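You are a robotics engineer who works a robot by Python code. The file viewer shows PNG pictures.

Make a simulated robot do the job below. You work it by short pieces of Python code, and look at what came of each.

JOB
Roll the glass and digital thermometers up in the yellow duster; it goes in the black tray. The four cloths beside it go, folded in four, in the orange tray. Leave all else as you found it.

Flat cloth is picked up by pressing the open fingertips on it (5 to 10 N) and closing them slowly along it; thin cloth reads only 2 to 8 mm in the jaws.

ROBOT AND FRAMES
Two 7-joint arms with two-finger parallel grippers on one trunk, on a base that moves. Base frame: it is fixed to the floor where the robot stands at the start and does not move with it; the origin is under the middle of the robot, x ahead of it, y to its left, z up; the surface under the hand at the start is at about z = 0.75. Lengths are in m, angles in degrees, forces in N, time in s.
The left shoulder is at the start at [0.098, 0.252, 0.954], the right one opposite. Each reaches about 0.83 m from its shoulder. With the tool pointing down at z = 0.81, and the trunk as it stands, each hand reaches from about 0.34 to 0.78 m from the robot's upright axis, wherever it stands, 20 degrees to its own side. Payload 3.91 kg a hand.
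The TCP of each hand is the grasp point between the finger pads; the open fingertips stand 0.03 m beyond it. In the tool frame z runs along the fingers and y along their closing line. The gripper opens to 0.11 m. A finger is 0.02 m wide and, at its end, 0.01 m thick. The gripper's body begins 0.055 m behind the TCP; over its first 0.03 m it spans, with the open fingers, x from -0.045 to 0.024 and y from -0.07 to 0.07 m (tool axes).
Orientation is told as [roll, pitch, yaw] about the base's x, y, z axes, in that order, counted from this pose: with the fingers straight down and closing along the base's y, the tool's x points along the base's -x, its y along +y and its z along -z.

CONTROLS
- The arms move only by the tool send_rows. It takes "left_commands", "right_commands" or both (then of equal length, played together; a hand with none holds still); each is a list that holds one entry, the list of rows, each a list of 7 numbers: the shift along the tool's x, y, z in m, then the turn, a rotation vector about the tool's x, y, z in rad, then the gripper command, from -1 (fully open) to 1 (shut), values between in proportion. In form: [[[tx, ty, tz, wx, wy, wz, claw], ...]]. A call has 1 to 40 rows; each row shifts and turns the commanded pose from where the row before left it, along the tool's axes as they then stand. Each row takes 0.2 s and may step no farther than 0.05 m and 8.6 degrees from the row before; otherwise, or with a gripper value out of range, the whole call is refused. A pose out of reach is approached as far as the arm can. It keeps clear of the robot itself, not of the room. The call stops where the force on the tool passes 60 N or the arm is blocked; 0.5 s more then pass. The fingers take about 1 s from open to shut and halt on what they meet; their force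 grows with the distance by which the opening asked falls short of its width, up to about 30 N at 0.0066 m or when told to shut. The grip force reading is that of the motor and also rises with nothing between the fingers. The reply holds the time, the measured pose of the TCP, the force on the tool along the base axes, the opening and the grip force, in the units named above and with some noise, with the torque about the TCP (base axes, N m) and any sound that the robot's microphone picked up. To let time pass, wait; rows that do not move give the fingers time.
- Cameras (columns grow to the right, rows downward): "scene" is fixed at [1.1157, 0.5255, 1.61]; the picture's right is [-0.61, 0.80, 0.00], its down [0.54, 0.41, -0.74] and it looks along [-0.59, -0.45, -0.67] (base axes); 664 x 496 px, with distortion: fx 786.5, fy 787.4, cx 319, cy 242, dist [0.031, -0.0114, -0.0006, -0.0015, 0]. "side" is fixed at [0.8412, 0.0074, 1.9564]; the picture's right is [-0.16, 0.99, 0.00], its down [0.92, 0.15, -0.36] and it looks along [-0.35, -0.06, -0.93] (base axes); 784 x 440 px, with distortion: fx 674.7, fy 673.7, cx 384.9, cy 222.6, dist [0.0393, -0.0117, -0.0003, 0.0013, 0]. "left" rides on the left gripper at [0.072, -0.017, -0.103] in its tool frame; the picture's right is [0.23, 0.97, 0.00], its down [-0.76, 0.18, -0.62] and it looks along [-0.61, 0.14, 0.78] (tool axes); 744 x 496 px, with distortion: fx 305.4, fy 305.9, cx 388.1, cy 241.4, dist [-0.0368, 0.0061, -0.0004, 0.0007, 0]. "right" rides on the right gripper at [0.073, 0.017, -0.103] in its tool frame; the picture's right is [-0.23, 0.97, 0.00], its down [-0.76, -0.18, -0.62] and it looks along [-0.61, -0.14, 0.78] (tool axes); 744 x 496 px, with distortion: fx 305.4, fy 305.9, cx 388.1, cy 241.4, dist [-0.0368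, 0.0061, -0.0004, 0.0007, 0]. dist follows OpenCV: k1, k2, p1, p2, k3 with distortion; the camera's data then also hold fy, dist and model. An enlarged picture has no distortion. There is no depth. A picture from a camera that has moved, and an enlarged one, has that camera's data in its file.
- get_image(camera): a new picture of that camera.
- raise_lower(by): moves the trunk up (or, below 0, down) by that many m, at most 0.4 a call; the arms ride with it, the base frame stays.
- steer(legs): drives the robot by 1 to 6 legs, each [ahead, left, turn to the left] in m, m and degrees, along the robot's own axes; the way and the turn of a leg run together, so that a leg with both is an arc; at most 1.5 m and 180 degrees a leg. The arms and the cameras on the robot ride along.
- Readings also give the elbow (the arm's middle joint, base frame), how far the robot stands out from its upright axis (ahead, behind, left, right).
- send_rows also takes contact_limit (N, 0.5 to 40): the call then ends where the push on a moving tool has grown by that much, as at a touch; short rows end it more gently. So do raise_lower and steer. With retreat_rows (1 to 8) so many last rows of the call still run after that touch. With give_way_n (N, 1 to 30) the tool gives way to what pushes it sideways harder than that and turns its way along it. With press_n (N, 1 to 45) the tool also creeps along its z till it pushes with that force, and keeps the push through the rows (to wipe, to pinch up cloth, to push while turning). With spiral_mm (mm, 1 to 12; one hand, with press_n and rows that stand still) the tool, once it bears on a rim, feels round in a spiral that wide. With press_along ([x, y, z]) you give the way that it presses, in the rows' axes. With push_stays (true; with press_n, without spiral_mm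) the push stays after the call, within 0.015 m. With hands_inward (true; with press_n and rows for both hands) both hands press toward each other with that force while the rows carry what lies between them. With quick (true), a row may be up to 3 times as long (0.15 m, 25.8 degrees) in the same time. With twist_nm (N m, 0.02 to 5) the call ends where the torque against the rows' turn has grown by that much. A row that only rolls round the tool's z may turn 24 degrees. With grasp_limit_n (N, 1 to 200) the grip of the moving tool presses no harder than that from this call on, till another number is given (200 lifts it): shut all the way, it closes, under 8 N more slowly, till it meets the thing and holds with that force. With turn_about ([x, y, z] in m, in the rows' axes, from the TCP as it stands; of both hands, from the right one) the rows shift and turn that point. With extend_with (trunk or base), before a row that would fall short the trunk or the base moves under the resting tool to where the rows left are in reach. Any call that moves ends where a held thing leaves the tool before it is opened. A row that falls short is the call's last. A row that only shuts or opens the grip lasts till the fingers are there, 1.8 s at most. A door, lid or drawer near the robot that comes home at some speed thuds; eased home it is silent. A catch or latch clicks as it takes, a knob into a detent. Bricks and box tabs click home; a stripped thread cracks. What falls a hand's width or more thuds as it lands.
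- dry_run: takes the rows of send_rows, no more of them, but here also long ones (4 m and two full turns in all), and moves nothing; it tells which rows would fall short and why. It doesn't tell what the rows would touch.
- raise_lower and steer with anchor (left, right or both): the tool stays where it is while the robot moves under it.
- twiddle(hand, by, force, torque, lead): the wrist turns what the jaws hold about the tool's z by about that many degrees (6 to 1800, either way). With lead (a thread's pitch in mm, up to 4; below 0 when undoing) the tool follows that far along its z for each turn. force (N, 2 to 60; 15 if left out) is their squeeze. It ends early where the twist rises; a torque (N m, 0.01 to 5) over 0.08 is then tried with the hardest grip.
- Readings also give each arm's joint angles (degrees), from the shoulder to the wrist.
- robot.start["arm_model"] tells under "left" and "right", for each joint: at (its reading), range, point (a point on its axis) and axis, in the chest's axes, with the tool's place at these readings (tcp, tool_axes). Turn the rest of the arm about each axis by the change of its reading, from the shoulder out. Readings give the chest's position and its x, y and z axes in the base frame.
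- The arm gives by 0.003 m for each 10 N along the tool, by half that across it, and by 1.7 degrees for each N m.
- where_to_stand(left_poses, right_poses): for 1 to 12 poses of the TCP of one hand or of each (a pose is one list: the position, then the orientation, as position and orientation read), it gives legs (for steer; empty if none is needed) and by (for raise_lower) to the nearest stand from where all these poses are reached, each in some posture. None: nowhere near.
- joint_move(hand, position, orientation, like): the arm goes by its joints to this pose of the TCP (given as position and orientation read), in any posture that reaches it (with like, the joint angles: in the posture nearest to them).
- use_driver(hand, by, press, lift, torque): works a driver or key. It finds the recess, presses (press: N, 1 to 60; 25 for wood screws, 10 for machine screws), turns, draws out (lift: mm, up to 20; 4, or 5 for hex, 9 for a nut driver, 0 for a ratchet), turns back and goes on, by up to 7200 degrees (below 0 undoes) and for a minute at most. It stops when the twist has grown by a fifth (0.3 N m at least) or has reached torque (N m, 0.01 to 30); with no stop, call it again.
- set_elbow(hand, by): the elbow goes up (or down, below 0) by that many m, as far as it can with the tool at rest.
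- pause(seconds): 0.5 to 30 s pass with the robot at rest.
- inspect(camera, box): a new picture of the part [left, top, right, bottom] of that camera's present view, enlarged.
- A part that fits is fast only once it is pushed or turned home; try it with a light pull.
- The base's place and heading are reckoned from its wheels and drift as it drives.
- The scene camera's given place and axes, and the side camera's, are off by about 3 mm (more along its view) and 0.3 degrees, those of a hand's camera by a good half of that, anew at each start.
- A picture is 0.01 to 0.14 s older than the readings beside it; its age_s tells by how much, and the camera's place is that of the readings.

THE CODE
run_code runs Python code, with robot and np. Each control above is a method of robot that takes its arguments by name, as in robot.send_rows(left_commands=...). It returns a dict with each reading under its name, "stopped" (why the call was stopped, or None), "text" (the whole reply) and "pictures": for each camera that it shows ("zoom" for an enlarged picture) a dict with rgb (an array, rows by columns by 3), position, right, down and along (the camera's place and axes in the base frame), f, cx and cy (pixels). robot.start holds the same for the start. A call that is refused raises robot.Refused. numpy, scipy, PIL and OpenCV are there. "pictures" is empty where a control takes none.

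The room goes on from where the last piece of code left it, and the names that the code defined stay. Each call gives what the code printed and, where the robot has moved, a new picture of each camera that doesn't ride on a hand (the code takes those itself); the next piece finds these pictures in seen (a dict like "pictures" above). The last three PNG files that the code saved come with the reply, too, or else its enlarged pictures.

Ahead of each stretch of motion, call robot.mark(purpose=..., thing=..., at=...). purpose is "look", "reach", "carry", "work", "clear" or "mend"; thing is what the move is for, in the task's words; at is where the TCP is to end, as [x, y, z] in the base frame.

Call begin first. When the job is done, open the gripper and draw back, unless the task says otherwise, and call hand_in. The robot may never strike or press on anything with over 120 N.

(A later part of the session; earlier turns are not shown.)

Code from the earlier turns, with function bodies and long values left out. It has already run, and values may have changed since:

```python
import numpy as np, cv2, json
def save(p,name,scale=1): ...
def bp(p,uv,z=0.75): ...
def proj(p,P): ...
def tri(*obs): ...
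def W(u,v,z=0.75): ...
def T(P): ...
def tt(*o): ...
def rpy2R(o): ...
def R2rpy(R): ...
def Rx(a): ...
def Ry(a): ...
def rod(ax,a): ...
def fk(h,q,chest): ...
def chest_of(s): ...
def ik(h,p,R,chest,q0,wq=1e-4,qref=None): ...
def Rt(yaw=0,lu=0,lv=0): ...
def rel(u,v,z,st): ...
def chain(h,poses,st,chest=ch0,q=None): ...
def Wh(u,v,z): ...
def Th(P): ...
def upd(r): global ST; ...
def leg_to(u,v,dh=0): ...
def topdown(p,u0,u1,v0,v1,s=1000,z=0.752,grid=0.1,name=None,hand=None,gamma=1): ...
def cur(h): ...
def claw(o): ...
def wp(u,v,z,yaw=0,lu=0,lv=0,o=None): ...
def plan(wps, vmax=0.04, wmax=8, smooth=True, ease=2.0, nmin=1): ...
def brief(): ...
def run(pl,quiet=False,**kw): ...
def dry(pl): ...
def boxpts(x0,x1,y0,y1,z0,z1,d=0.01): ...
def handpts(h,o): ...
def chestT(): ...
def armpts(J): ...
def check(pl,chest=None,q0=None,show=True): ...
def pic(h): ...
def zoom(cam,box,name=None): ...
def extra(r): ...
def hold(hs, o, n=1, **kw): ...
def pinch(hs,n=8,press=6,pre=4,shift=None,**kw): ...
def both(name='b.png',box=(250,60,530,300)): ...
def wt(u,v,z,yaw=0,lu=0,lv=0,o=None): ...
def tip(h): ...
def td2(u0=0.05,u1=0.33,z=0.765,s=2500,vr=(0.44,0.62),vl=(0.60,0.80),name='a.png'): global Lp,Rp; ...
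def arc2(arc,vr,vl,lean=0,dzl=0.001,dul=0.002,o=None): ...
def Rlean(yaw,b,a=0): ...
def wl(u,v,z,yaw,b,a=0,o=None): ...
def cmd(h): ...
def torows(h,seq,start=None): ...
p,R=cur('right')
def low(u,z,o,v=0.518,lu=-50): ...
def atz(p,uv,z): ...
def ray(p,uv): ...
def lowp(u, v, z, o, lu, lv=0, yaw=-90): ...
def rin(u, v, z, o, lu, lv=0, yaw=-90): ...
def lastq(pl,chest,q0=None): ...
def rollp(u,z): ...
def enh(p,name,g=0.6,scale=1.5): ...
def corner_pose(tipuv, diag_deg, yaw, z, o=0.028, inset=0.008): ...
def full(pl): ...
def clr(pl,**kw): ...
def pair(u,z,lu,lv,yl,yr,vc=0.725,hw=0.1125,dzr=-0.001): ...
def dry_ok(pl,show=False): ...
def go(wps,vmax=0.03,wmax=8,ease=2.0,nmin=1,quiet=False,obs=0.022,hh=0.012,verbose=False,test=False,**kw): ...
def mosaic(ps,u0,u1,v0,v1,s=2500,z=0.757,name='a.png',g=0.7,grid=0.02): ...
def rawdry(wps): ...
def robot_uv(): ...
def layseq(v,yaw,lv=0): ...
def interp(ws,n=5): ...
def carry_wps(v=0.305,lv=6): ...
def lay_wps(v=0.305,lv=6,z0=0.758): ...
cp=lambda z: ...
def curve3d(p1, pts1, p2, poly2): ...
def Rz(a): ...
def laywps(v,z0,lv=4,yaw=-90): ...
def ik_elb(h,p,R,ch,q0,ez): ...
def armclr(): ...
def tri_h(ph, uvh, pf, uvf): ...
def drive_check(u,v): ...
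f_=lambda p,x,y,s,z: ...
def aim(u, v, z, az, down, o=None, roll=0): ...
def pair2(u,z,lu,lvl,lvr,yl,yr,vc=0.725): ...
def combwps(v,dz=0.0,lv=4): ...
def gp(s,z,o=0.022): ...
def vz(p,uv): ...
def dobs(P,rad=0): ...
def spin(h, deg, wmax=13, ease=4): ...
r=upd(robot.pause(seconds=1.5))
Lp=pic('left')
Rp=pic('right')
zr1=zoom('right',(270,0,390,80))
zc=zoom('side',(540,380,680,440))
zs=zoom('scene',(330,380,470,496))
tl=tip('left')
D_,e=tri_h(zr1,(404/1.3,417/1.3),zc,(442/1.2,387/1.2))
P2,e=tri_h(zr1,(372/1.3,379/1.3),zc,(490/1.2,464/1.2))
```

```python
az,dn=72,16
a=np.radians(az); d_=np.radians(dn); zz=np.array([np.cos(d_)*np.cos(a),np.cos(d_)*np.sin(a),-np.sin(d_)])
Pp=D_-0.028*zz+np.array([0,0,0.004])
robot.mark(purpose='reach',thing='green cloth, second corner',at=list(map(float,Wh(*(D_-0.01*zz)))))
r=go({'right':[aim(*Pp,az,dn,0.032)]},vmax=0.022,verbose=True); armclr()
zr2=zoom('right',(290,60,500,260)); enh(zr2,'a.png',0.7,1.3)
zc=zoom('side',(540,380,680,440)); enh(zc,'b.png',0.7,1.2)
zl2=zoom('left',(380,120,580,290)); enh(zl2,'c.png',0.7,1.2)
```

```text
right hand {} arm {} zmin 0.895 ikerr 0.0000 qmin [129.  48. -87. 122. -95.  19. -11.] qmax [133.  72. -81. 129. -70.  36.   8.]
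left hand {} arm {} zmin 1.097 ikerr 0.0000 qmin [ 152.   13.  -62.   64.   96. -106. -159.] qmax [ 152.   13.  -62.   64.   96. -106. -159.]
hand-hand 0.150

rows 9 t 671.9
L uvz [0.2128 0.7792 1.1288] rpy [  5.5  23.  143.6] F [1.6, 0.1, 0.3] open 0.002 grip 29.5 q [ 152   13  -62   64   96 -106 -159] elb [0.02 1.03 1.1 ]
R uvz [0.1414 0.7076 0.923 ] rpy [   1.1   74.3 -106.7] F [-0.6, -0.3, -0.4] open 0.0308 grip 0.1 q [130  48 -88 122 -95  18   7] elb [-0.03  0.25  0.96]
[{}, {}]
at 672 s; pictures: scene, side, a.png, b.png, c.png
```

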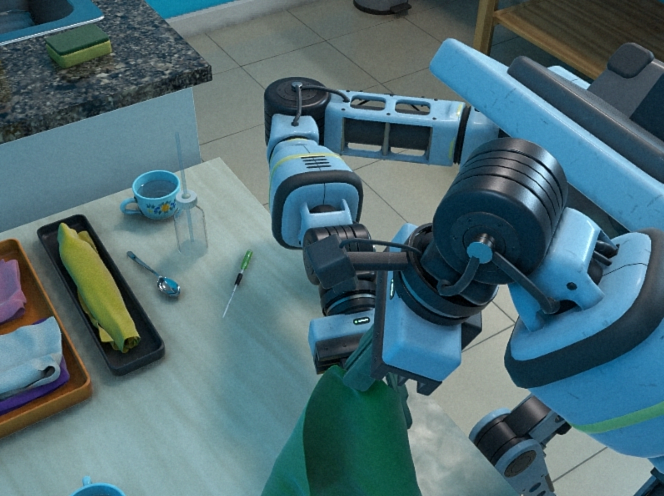

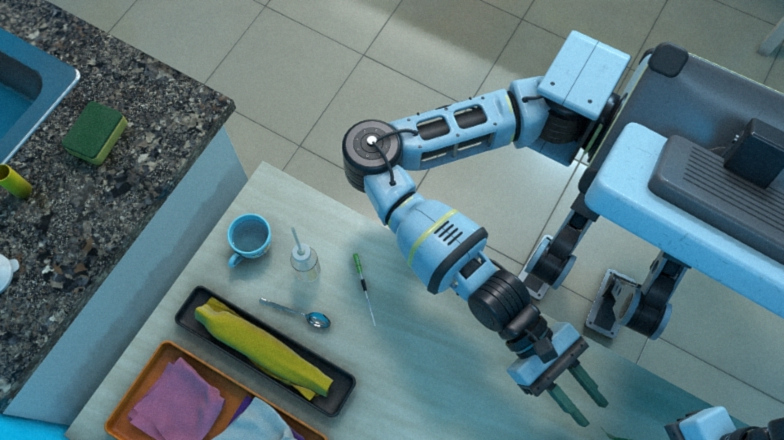

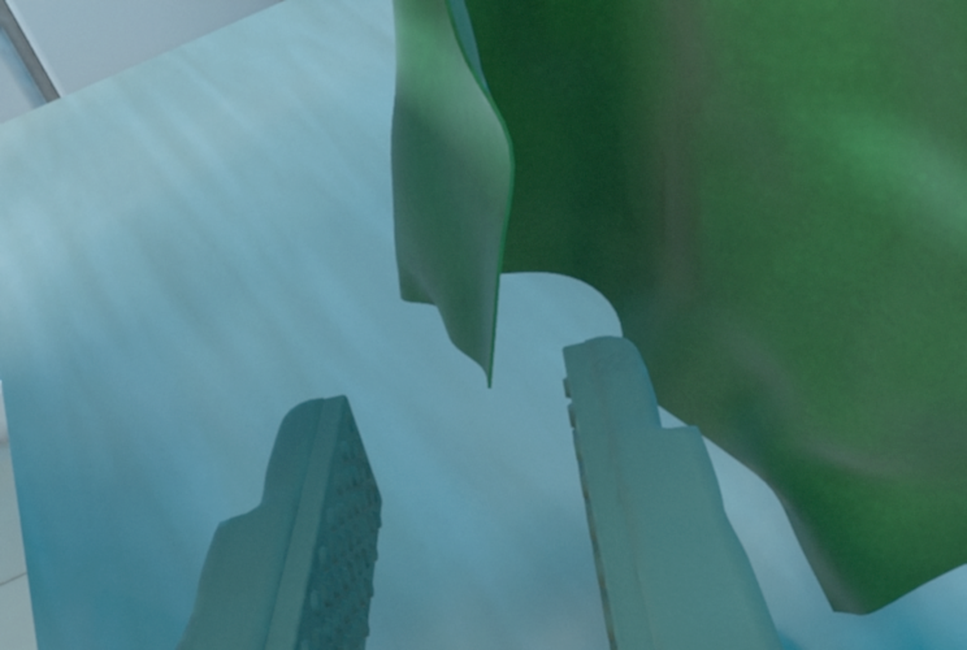

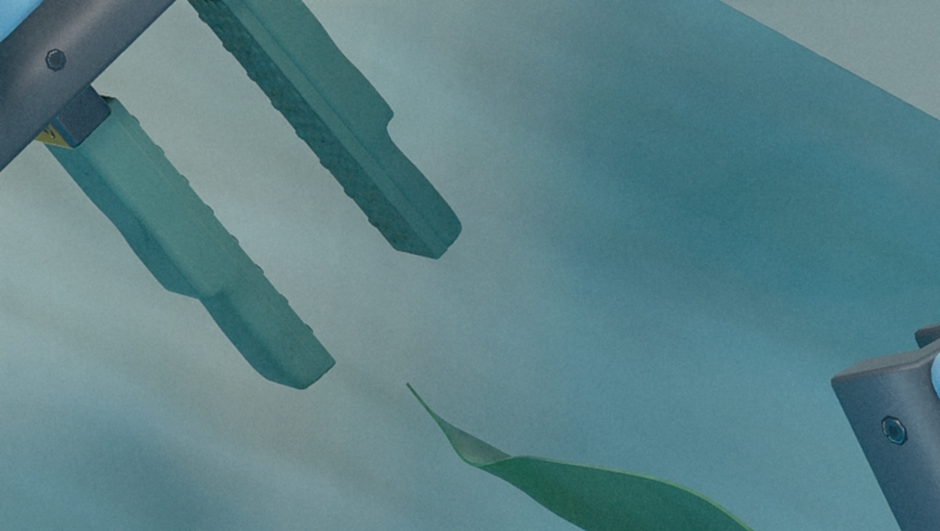

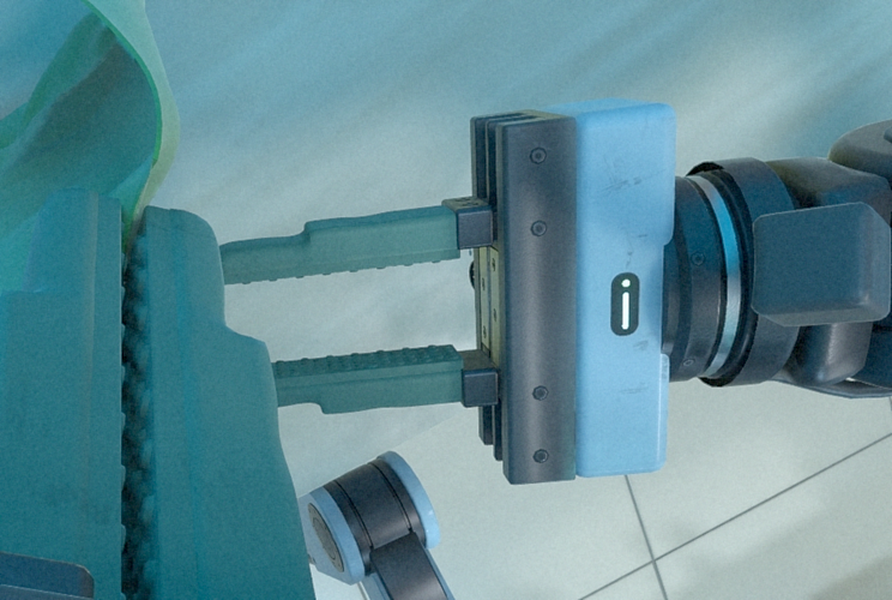

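```python
import inspect as _i
print(brief())
print(tip('right'),tip('left'))
print(zr2.keys(), zr2['rgb'].shape, zc['rgb'].shape)
print(tri_h(zr2,(490/1.3,388/1.3),zc,(408/1.2,383/1.2)))
pr=pic('right'); enh(pr,'pr.png',0.8,1.3)
ps=pic('side'); enh(ps,'ps.png',0.8,1.3)
```

```text
L uvz [0.2128 0.7792 1.1288] rpy [  5.5  23.  143.6] F [1.6, 0.1, 0.3] open 0.002 grip 29.5 q [ 152   13  -62   64   96 -106 -159] elb [0.02 1.03 1.1 ]
R uvz [0.1414 0.7076 0.923 ] rpy [   1.1   74.3 -106.7] F [-0.6, -0.3, -0.4] open 0.0308 grip 0.1 q [130  48 -88 122 -95  18   7] elb [-0.03  0.25  0.96]
None
[0.1503 0.7351 0.9149] [0.2205 0.77   1.1013]
dict_keys(['position', 'right', 'down', 'along', 'f', 'cx', 'cy', 'age_s', 'rgb', 'frame']) (500, 744, 3) (443, 784, 3)
(array([0.1618, 0.7535, 0.9021]), 0.0019)
at 672 s; pictures: pr.png, ps.png
```

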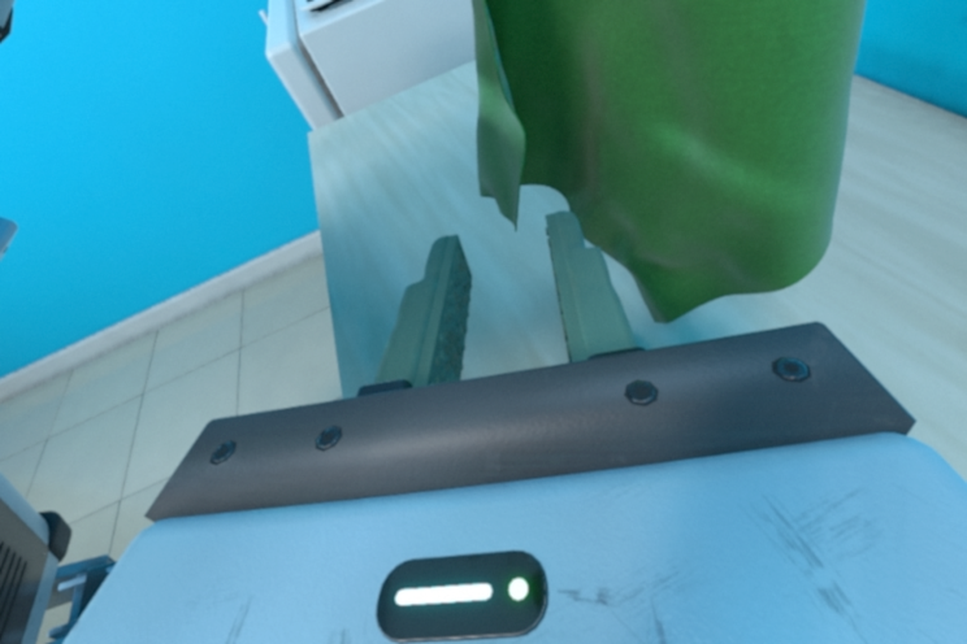

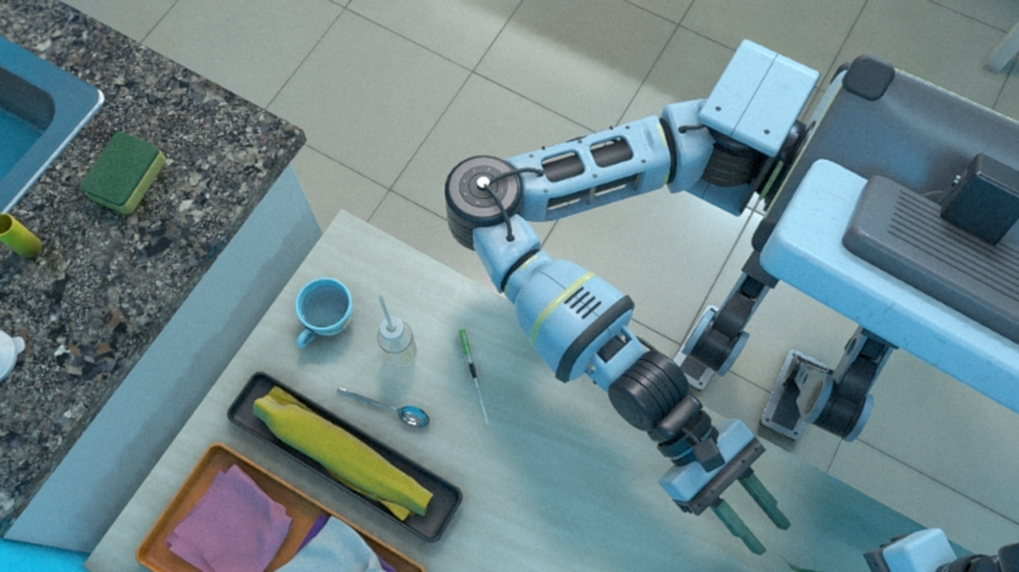

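```python
print(zc['position'], zr2['position'])
zr3=zoom('right',(300,60,500,260)); enh(zr3,'zr3.png',0.8,1.3)
pc=pic('scene'); enh(pc,'pc.png',0.8,1.4)
enh(zc,'zc.png',0.8,1.2)
```

```text
[0.8412 0.0074 1.9564] [0.643  0.209  1.0206]
at 672 s; pictures: zr3.png, pc.png, zc.png
```

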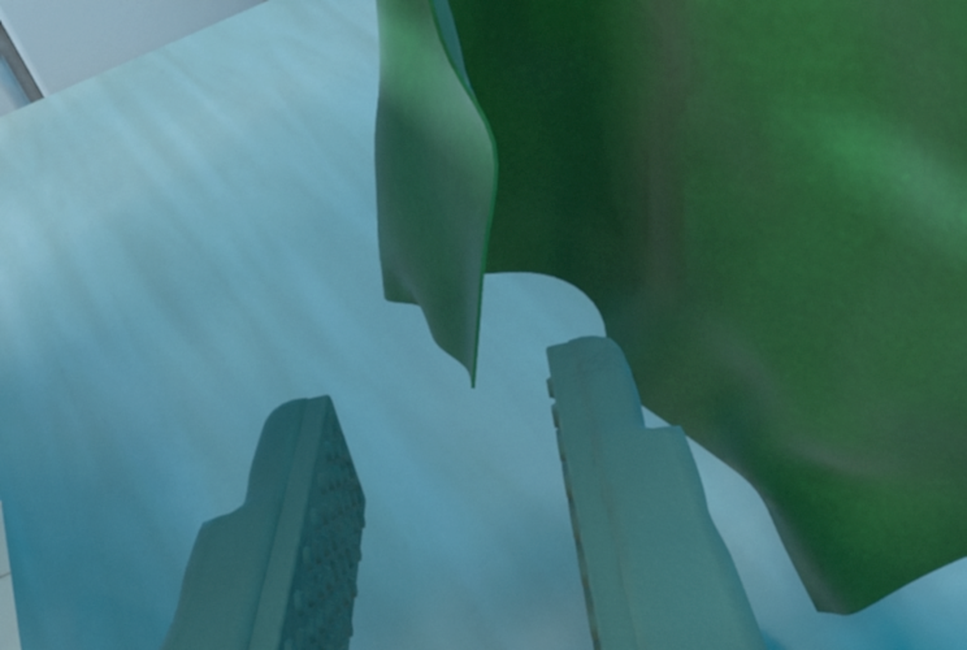

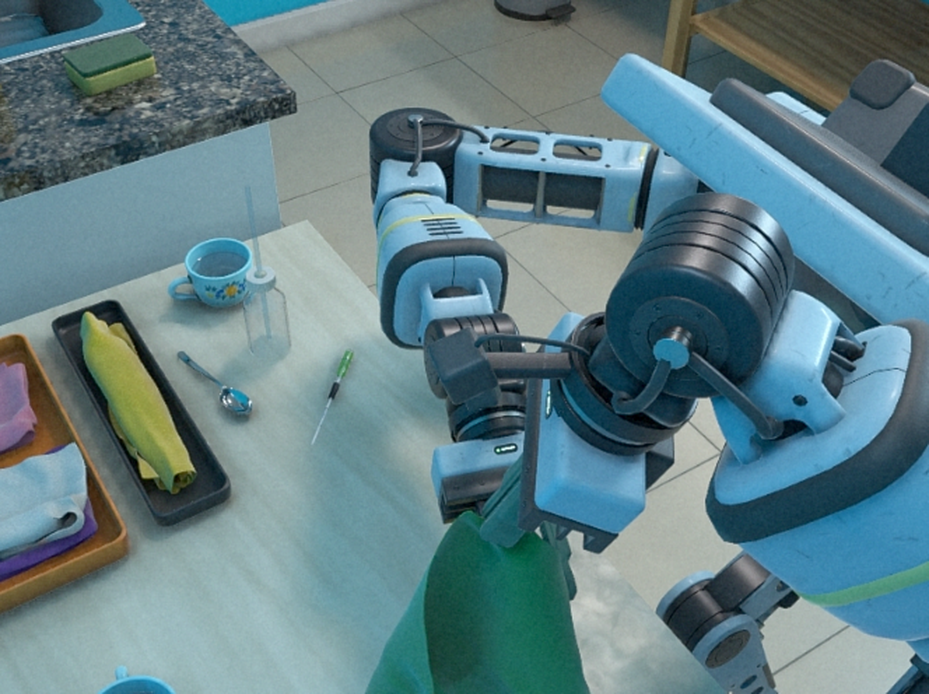

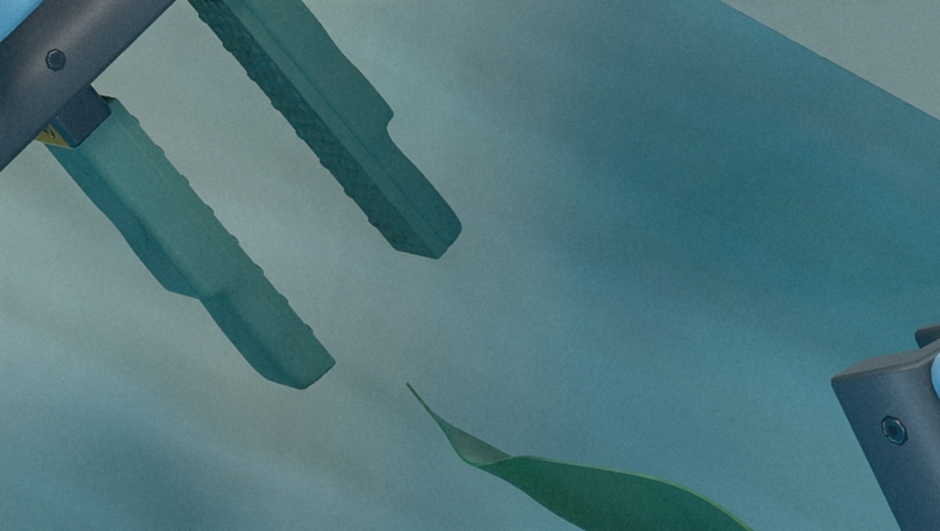

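```python
D,e=tri_h(zr3,(473/1.3,386/1.3),zc,(408/1.2,383/1.2)); print(D,e)
D2,e=tri(zr3,(473/1.3,386/1.3),zr1,(404/1.3,417/1.3)); print(D2,e)
p0=aim(0.15,0.734,0.915,72,16)
R=p0[1]; print(R)
print(R.T@(D-tip('right')))
print(zc['f'],zc['cx'],zc['cy'])
```

```text
[0.1618 0.7534 0.9026] 0.002
Traceback (most recent call last):
  File "code289", line 2, in <module>
    D2,e=tri(zr3,(473/1.3,386/1.3),zr1,(404/1.3,417/1.3)); print(D2,e)
         ~~~^^^^^^^^^^^^^^^^^^^^^^^^^^^^^^^^^^^^^^^^^^^^^
  File "code3", line 27, in tri
    for p,uv in obs:
        ^^^^
ValueError: too many values to unpack (expected 2)
at 672 s; pictures: none, as the robot has not moved
```

```python
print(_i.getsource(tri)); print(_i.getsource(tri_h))
p0=aim(0.15,0.734,0.915,72,16)
R=p0[1]; print(R)
print(R.T@(D-tip('right')))
print(tri([(zr3,(473/1.3,386/1.3)),(zr1,(404/1.3,417/1.3))]))
print(zc['f'],zc['cx'],zc['cy'])
```

```text
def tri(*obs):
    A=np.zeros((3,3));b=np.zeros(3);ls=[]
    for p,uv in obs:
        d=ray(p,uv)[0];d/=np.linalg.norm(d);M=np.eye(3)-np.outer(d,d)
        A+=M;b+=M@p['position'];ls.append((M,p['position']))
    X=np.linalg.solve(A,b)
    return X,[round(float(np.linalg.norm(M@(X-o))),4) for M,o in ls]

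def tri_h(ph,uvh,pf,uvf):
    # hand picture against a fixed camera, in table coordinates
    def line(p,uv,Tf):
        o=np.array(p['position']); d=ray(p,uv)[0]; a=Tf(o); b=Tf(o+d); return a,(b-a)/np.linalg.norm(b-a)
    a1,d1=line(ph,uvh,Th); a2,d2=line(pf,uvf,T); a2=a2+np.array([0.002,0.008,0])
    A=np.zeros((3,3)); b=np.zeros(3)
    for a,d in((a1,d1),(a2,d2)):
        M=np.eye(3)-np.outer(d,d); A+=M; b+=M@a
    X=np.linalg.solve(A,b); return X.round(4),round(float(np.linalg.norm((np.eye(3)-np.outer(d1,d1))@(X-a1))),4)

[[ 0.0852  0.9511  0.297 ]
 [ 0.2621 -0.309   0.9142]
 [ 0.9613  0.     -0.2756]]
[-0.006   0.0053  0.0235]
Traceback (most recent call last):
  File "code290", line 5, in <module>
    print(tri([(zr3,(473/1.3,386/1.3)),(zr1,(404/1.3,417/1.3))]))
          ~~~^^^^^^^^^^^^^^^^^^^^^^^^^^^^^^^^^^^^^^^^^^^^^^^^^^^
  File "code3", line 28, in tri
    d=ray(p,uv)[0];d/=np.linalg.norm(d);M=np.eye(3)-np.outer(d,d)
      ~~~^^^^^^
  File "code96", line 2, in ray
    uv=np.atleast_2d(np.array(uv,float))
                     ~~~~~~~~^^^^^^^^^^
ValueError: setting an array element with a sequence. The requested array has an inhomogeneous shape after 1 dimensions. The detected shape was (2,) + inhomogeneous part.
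at 672 s; pictures: none, as the robot has not moved
```

```python
X=tri((zr3,(473/1.3,386/1.3)),(zr1,(404/1.3,417/1.3))); print(Th(X[0]),X[1])
tg=D+0.019*R[:,2]+0.009*R[:,0]-0.0015*R[:,1]
print(tg)
robot.mark(purpose='reach',thing='green cloth',at=list(map(float,Wh(*tg))))
r=go({'right':[aim(*tg,72,16,o=0.030)]},vmax=0.012,nmin=4)
zr4=zoom('right',(300,60,500,260)); enh(zr4,'zr4.png',0.8,1.3)
zc2=zoom('side',(530,370,650,440)); enh(zc2,'zc2.png',0.8,1.2)
```

```text
[0.1553 0.7437 0.9132] [0.0025, 0.0025]
[0.1668 0.7736 0.906 ]
rows 6 t 673.4
L uvz [0.2127 0.7792 1.1288] rpy [  5.5  23.  143.6] F [1.6, 0.1, 0.2] open 0.002 grip 30.0 q [ 152   13  -62   64   96 -106 -159] elb [0.02 1.03 1.1 ]
R uvz [0.1576 0.7458 0.9145] rpy [  -0.8   73.9 -109. ] F [-0.5, -0.3, -0.5] open 0.0308 grip 0.1 q [ 127   40  -87  117 -104   19   15] elb [0.   0.28 0.95]
at 673 s; pictures: scene, side, zr4.png, zc2.png
```

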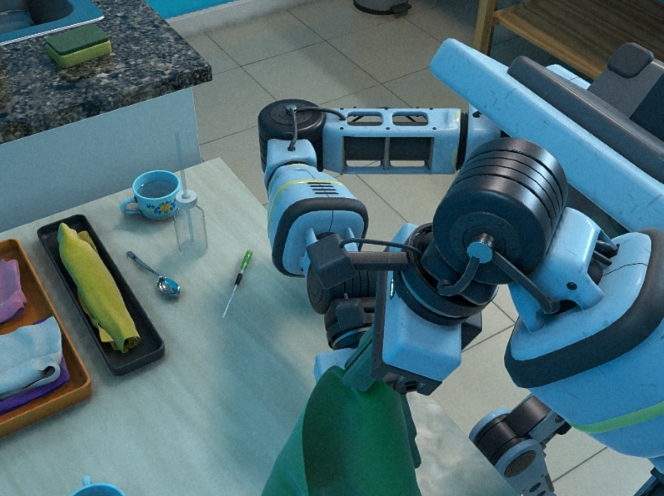

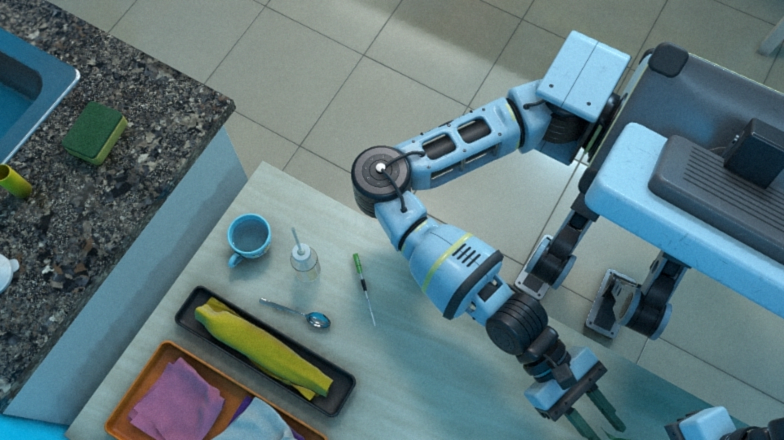

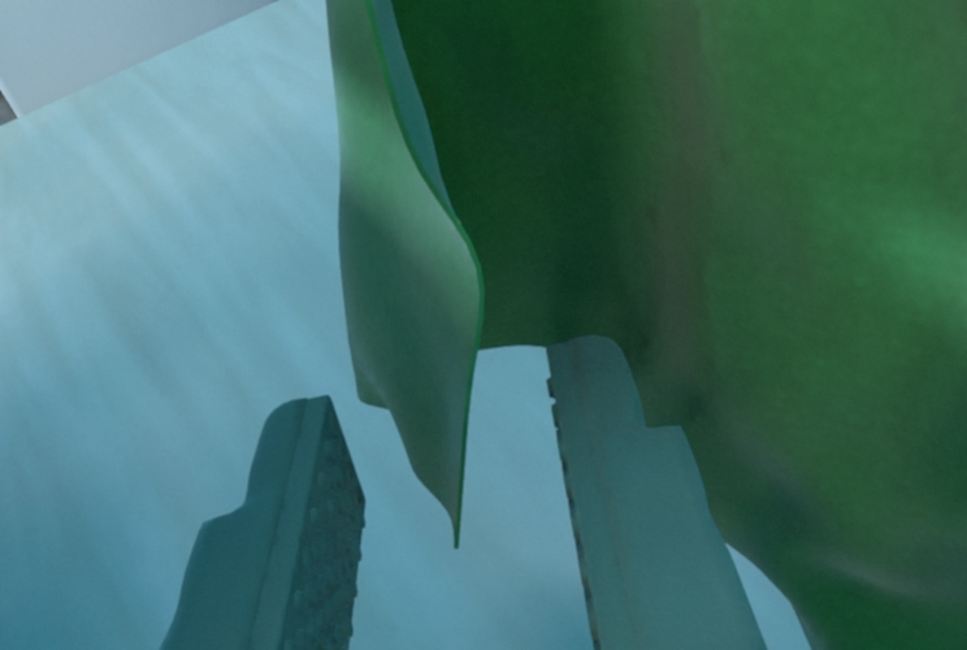

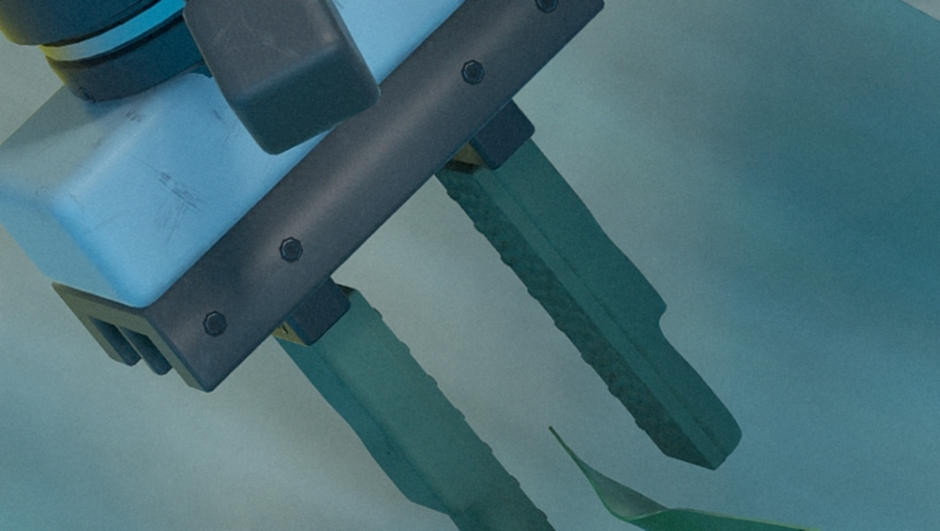

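```python
D,e=tri_h(zr4,(456/1.3,547/1.3),zc2,(550/1.2,428/1.2)); print(D,e)
print(R.T@(D-tip('right')))
X=tri((zr4,(456/1.3,547/1.3)),(zr3,(473/1.3,386/1.3))); print(Th(X[0]),X[1], R.T@(Th(X[0])-tip('right')))
```

```text
[0.1618 0.7542 0.9007] 0.0021
[-0.0106  0.0013 -0.0172]
[0.1596 0.752  0.9053] [0.0, 0.0] [-0.007  -0.     -0.0211]
at 673 s; pictures: none, as the robot has not moved
```

```python
r=go({'right':[aim(*(tg+0.001*R[:,2]-0.001*R[:,0]),72,16,o=0.0)]},ease=0,nmin=5)
hold('right',0,2); brief()
zr5=zoom('right',(300,60,500,260)); enh(zr5,'zr5.png',0.8,1.3)
```

```text
rows 5 t 674.5
L uvz [0.2127 0.7791 1.1289] rpy [  5.5  23.  143.6] F [1.5, 0.2, 0.2] open 0.002 grip 30.2 q [ 152   13  -62   64   96 -106 -159] elb [0.02 1.03 1.1 ]
R uvz [0.1583 0.7465 0.9135] rpy [  -0.6   73.9 -108.8] F [-0.7, -0.6, -0.4] open 0.0017 grip 29.9 q [ 127   40  -87  117 -104   19   15] elb [0.   0.28 0.95]
L uvz [0.2127 0.7792 1.1288] rpy [  5.5  23.  143.6] F [1.4, 0.2, 0.3] open 0.002 grip 30.4 q [ 152   13  -62   64   96 -106 -159] elb [0.02 1.03 1.1 ]
R uvz [0.1583 0.7466 0.9132] rpy [  -0.7   73.9 -108.9] F [-0.6, -0.6, -0.5] open 0.0017 grip 30.0 q [ 127   40  -87  117 -104   19   15] elb [0.   0.28 0.95]
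at 675 s; pictures: scene, side, zr5.png
```

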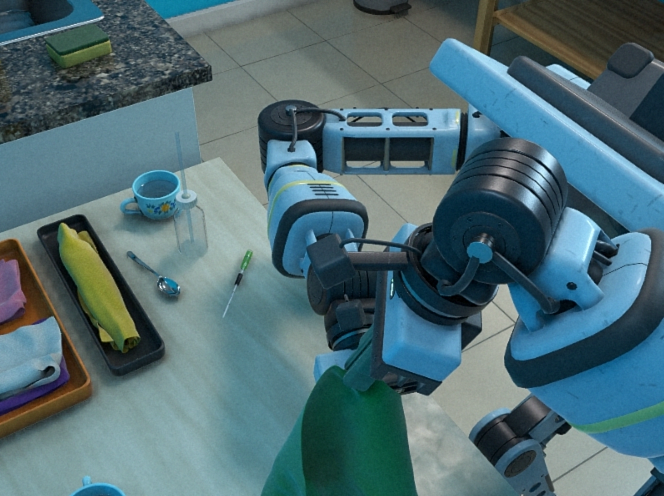

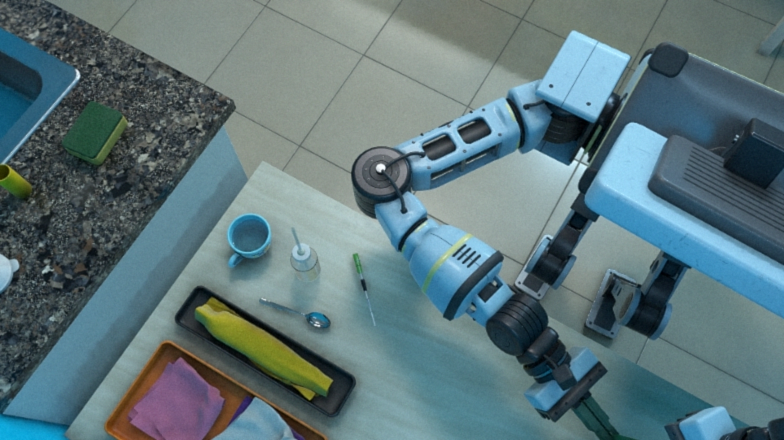

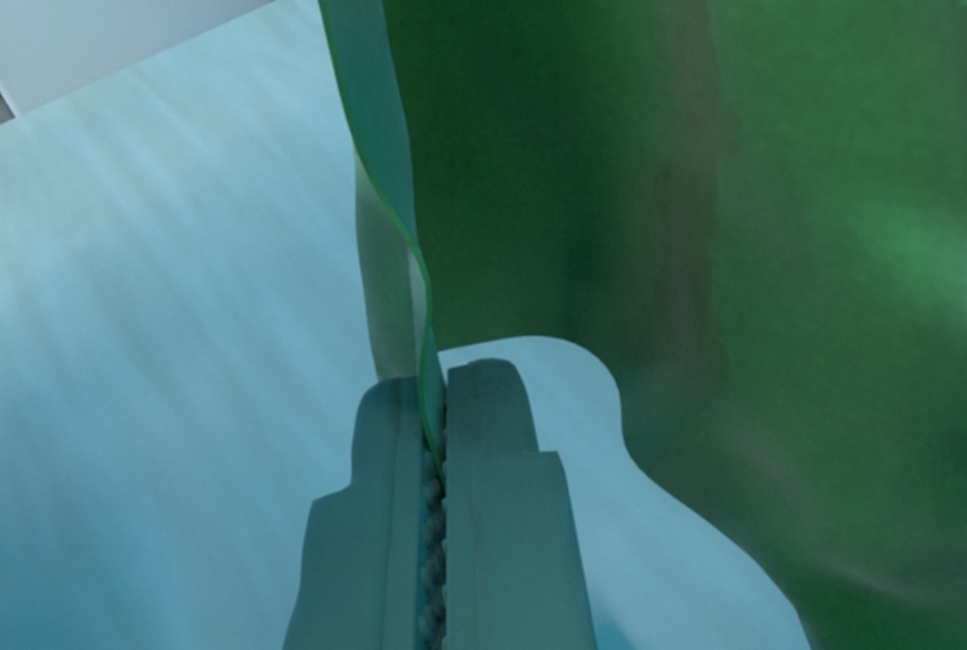

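```python
WL=[wt(0.205,0.785,1.095,-190,-16,18),wt(0.18,0.805,1.08,-150,-16,19),wt(0.155,0.82,1.068,-115,-15,20),wt(0.135,0.828,1.06,-90,-15,20)]
WR=[aim(0.160,0.715,0.915,76,25),aim(0.148,0.665,0.955,82,42),wt(0.14,0.633,1.01,-92,-7,-31),wt(0.135,0.622,1.059,-90,-12,-14)]
for w in WR: print(w[1].round(2)[:,2], w[1].round(2)[:,0])
pl=go({'left':WL,'right':WR},vmax=0.022,wmax=8,test=True)
```

```text
[ 0.22  0.88 -0.42] [0.1  0.41 0.91]
[ 0.1   0.74 -0.67] [0.09 0.66 0.74]
[ 0.1   0.52 -0.85] [-0.03  0.86  0.52]
[ 0.2   0.24 -0.95] [-0.05  0.97  0.24]
left hand {} arm {} zmin 1.054 ikerr 0.0000 qmin [ 150.   14.  -65.   65.   96. -106. -157.] qmax [ 152.   34.  -62.   96.  108. -100.  -21.]
right hand {} arm {} zmin 0.887 ikerr 0.0000 qmin [ 128.   32.  -87.   92. -100.   19.  -24.] qmax [162.  48. -77. 117. -60.  97.  12.]
hand-hand 0.120

dry 18 every row is in reach

at 675 s; pictures: scene, side
```

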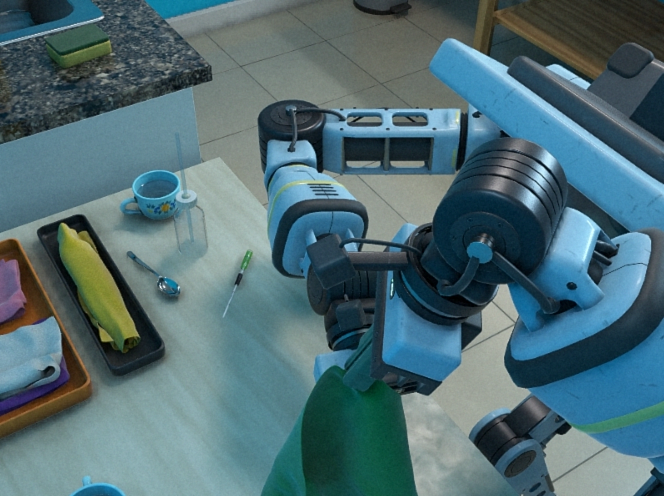

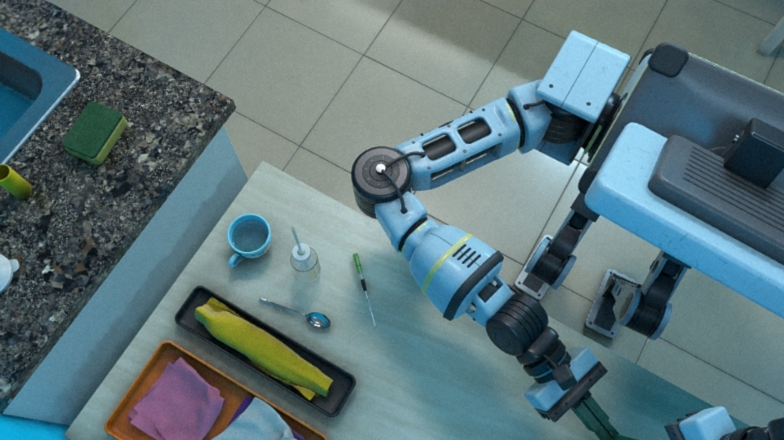

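```python
print([round(float(np.linalg.norm((a[0]+0.03*a[1][:,2])-(b[0]+0.03*b[1][:,2]))),3) for a,b in zip(pl['left'],pl['right'])])
robot.mark(purpose='work',thing='green cloth',at=list(map(float,Wh(0.135,0.725,1.06))))
r=go({'left':WL,'right':WR},vmax=0.022,wmax=8)
pl_=pic('left'); pr_=pic('right'); enh(pl_,'pl.png',0.8,1.3); enh(pr_,'pr.png',0.8,1.3)
```

```text
[0.203, 0.2, 0.199, 0.198, 0.197, 0.196, 0.194, 0.192, 0.19, 0.191, 0.192, 0.194, 0.196, 0.197, 0.199, 0.202, 0.205, 0.206]
rows 18 t 679.2
L uvz [0.1279 0.8386 1.087 ] rpy [ 16.3 -19.3 -95.6] F [1.5, 0.3, 0.2] open 0.002 grip 29.8 q [151  34 -65  97 108 -99 -21] elb [-0.01  1.14  1.08]
R uvz [0.128  0.6145 1.0864] rpy [ 12.8  13.7 -86.5] F [-0.8, -0.1, -0.4] open 0.0017 grip 30.5 q [159  32 -77  93 -66  99 -23] elb [-0.02  0.32  1.12]
at 680 s; pictures: scene, side, pl.png, pr.png
```

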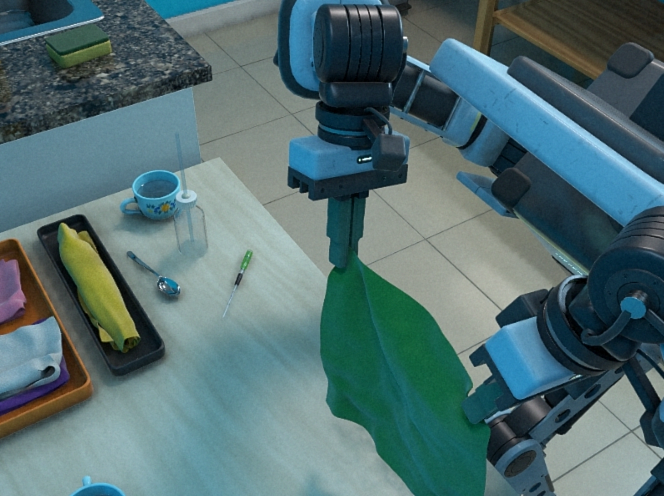

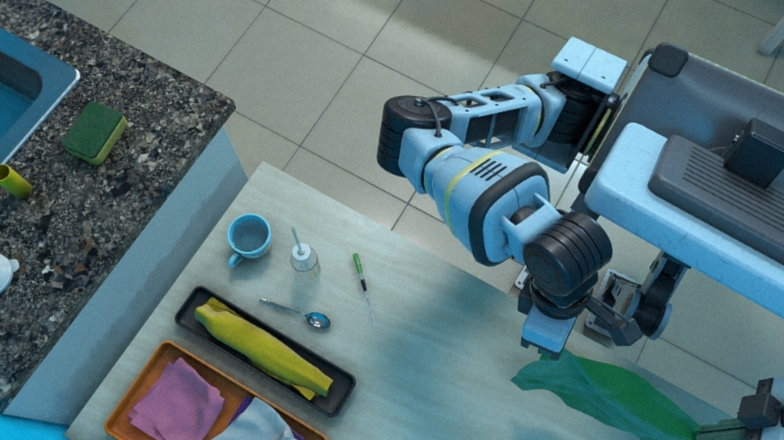

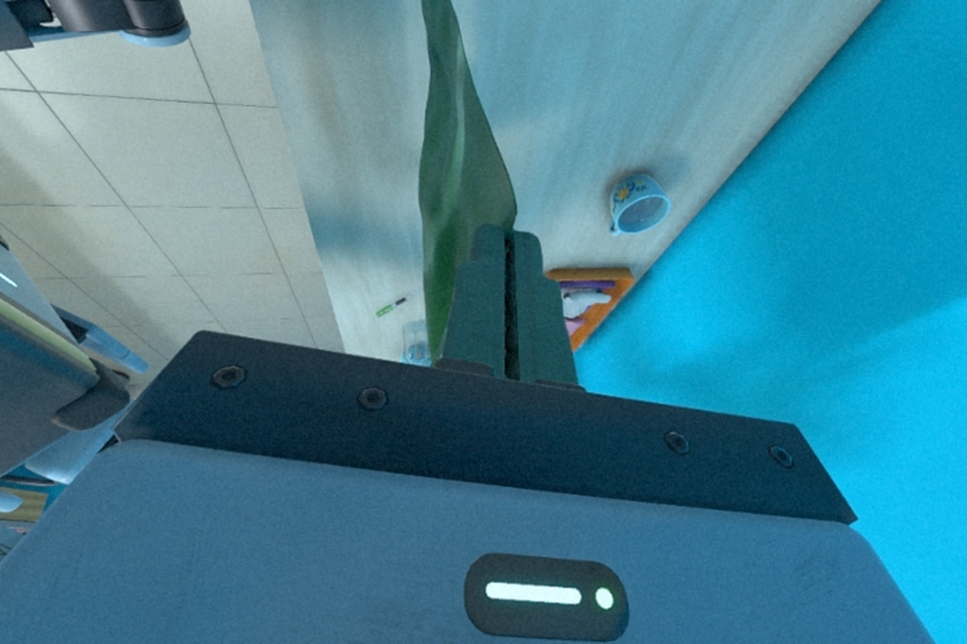

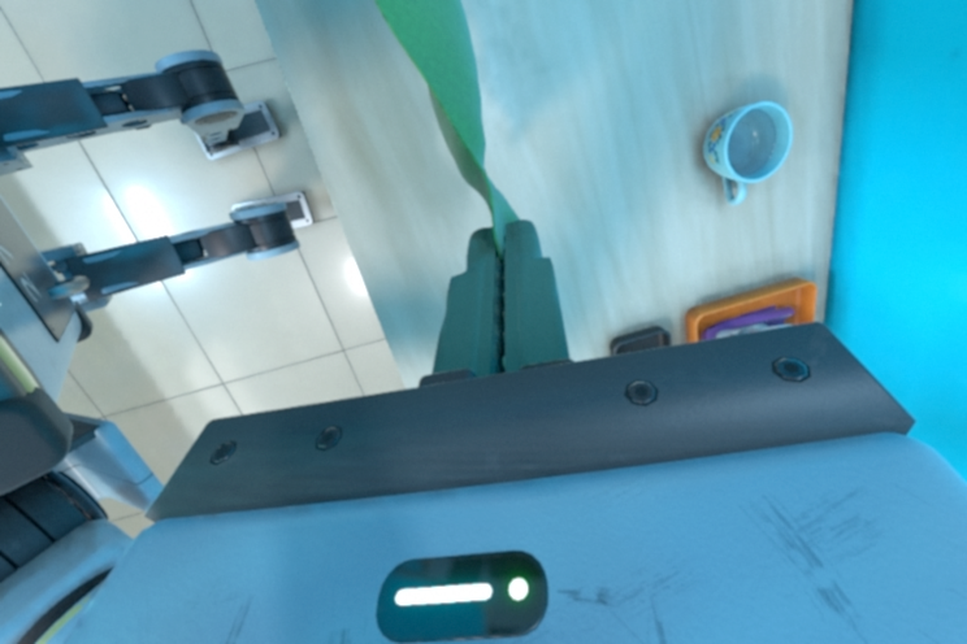

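```python
r=go({'left':[wt(0.135,0.725+0.122,1.06,-90,-15,20)],'right':[wt(0.135,0.725-0.122,1.059,-90,-12,-14)]},vmax=0.004,ease=0,contact_limit=1.3)
print(tip('left'),tip('right'),np.linalg.norm(tip('left')-tip('right')))
z1=zoom('scene',(280,220,560,496)); enh(z1,'z1.png',0.7,1.4)
z2=zoom('scene',(420,350,540,470)); enh(z2,'z2.png',0.7,1.4)
```

```text
>> stopped in row 3 (left hand): the force on the tool changed by as much as was asked; the commanded pose now lies on the row's line, as far along as the tool got []
rows 5 t 681.5
L uvz [0.1277 0.8437 1.087 ] rpy [ 16.3 -19.3 -95.7] F [1.1, -0.4, 0.3] open 0.002 grip 29.6 q [ 150   35  -64   97  108 -100  -21] elb [-0.01  1.14  1.08]
R uvz [0.1281 0.6085 1.0874] rpy [ 12.7  13.8 -86.5] F [-0.3, 0.6, -0.4] open 0.0017 grip 30.3 q [159  32 -76  93 -66  99 -23] elb [-0.02  0.32  1.12]
STOP stopped in row 3 (left hand): the force on the tool changed by as much as was asked; the commanded pose now lies on the row's line, as far along as the tool got
[0.1352 0.8334 1.0598] [0.1342 0.6159 1.059 ] 0.2175250605394994
at 683 s; pictures: scene, side, z1.png, z2.png
```

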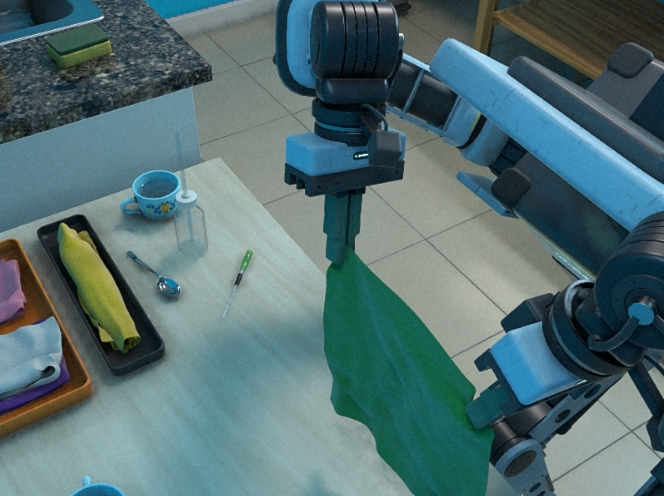

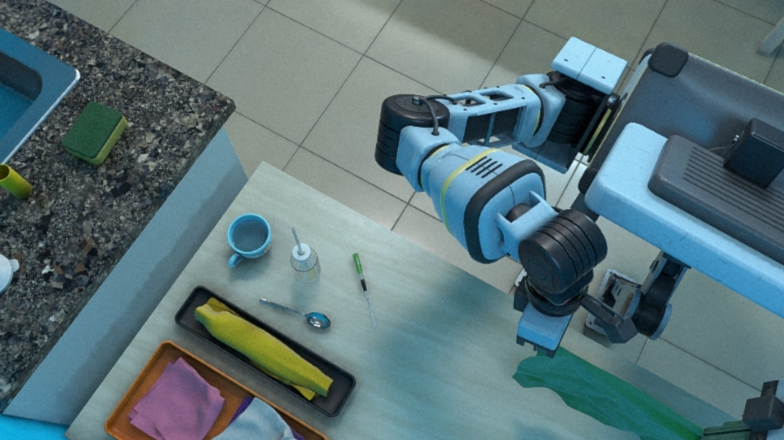

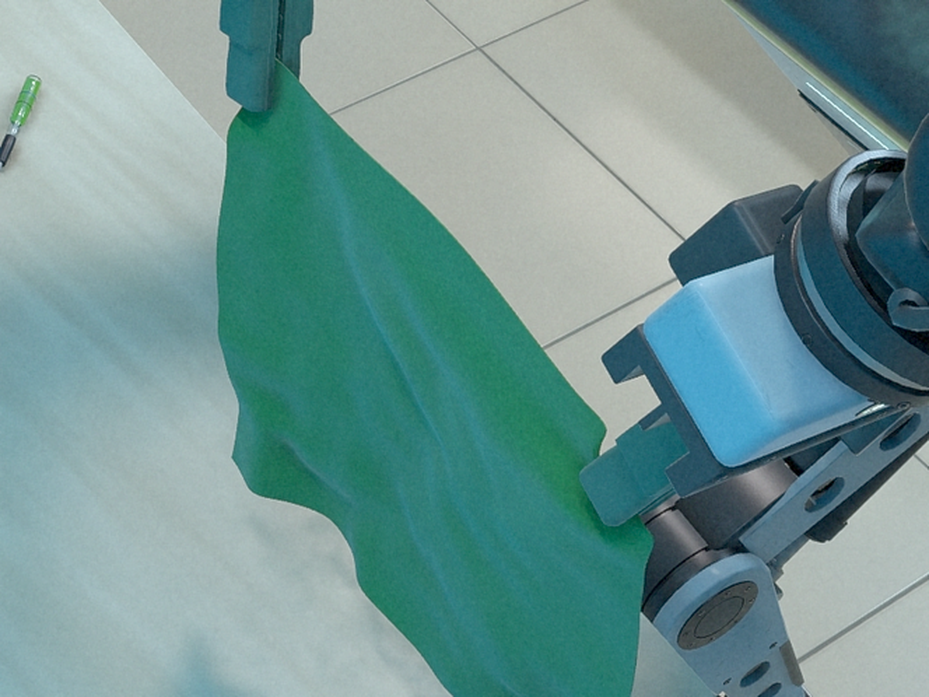

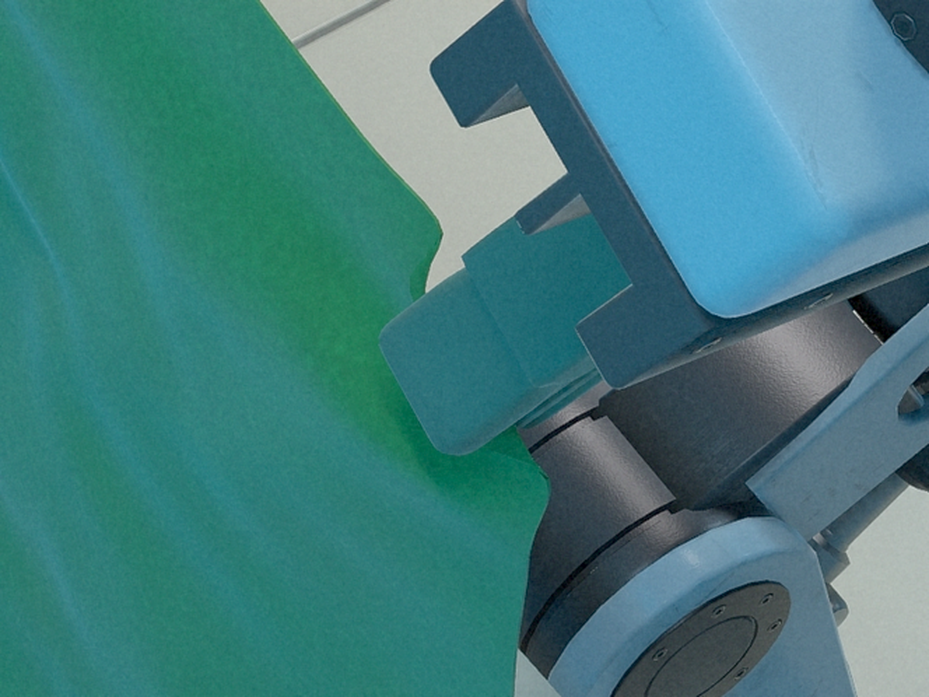

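```python
hw=0.2175/2-0.001
P1=[(0.115,1.035,4,20,16),(0.012,1.014,18,28,24),(-0.03,0.98,20,28,26),(-0.03,0.93,20,28,26)]
P2=[(0.05,0.908,13,22,18),(0.14,0.878,5,14,10),(0.26,0.845,-5,6,2)]
def mk(P,yl):
    ws=[pair2(*p,y,-90) for p,y in zip(P,yl)]
    return {'left':[w[0] for w in ws],'right':[w[1] for w in ws]}
pl=go(mk(P1,[-90]*4),vmax=0.02,test=True)
pl=go(mk(P1+P2,[-90]*7),vmax=0.024,test=True)
print(robot_uv())
```

```text
left hand {} arm {} zmin 0.922 ikerr 0.0000 qmin [ 133.   32.  -66.   90.  110. -105.  -21.] qmax [150.  49. -61. 125. 138. -86.   1.]
right hand {} arm {} zmin 0.921 ikerr 0.0000 qmin [143.  31. -77.  89. -65.  82. -23.] qmax [159.  49. -73. 124. -38. 103.  -3.]
hand-hand 0.148

dry 15 every row is in reach

left hand {} arm {} zmin 0.843 ikerr 0.0000 qmin [ 133.   24.  -82.   77.   94. -105.  -36.] qmax [150.  49. -61. 125. 138. -86.   1.]
right hand {} arm {} zmin 0.843 ikerr 0.0000 qmin [142.  21. -93.  76. -81.  82. -36.] qmax [159.  49. -73. 124. -38. 103.  -3.]
hand-hand 0.092

dry 25 every row is in reach

[-0.3718  0.7229]
at 683 s; pictures: scene, side
```

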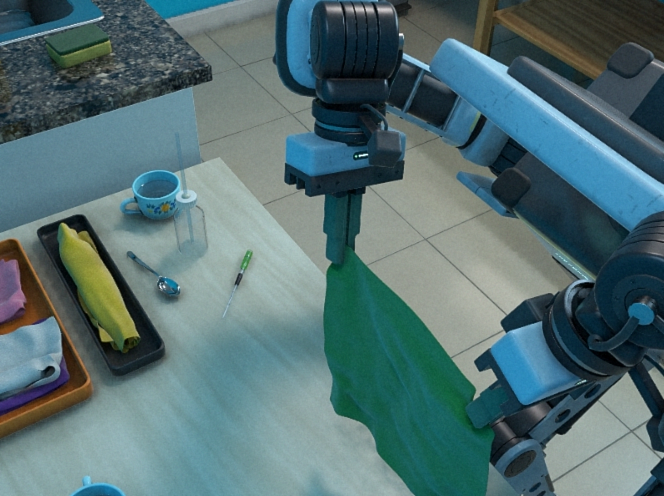

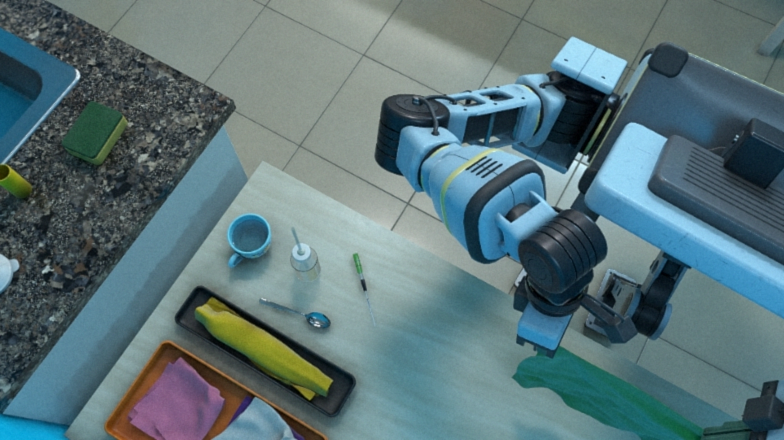

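```python
z3=zoom('side',(490,330,650,430)); enh(z3,'z3.png',0.7,1.2)
z1=zoom('scene',(300,330,440,470)); enh(z1,'z1.png',0.7,1.4)
z4=zoom('left',(250,0,480,300)); enh(z4,'z4.png',0.7,1.3)
```

```text
at 683 s; pictures: z3.png, z1.png, z4.png
```

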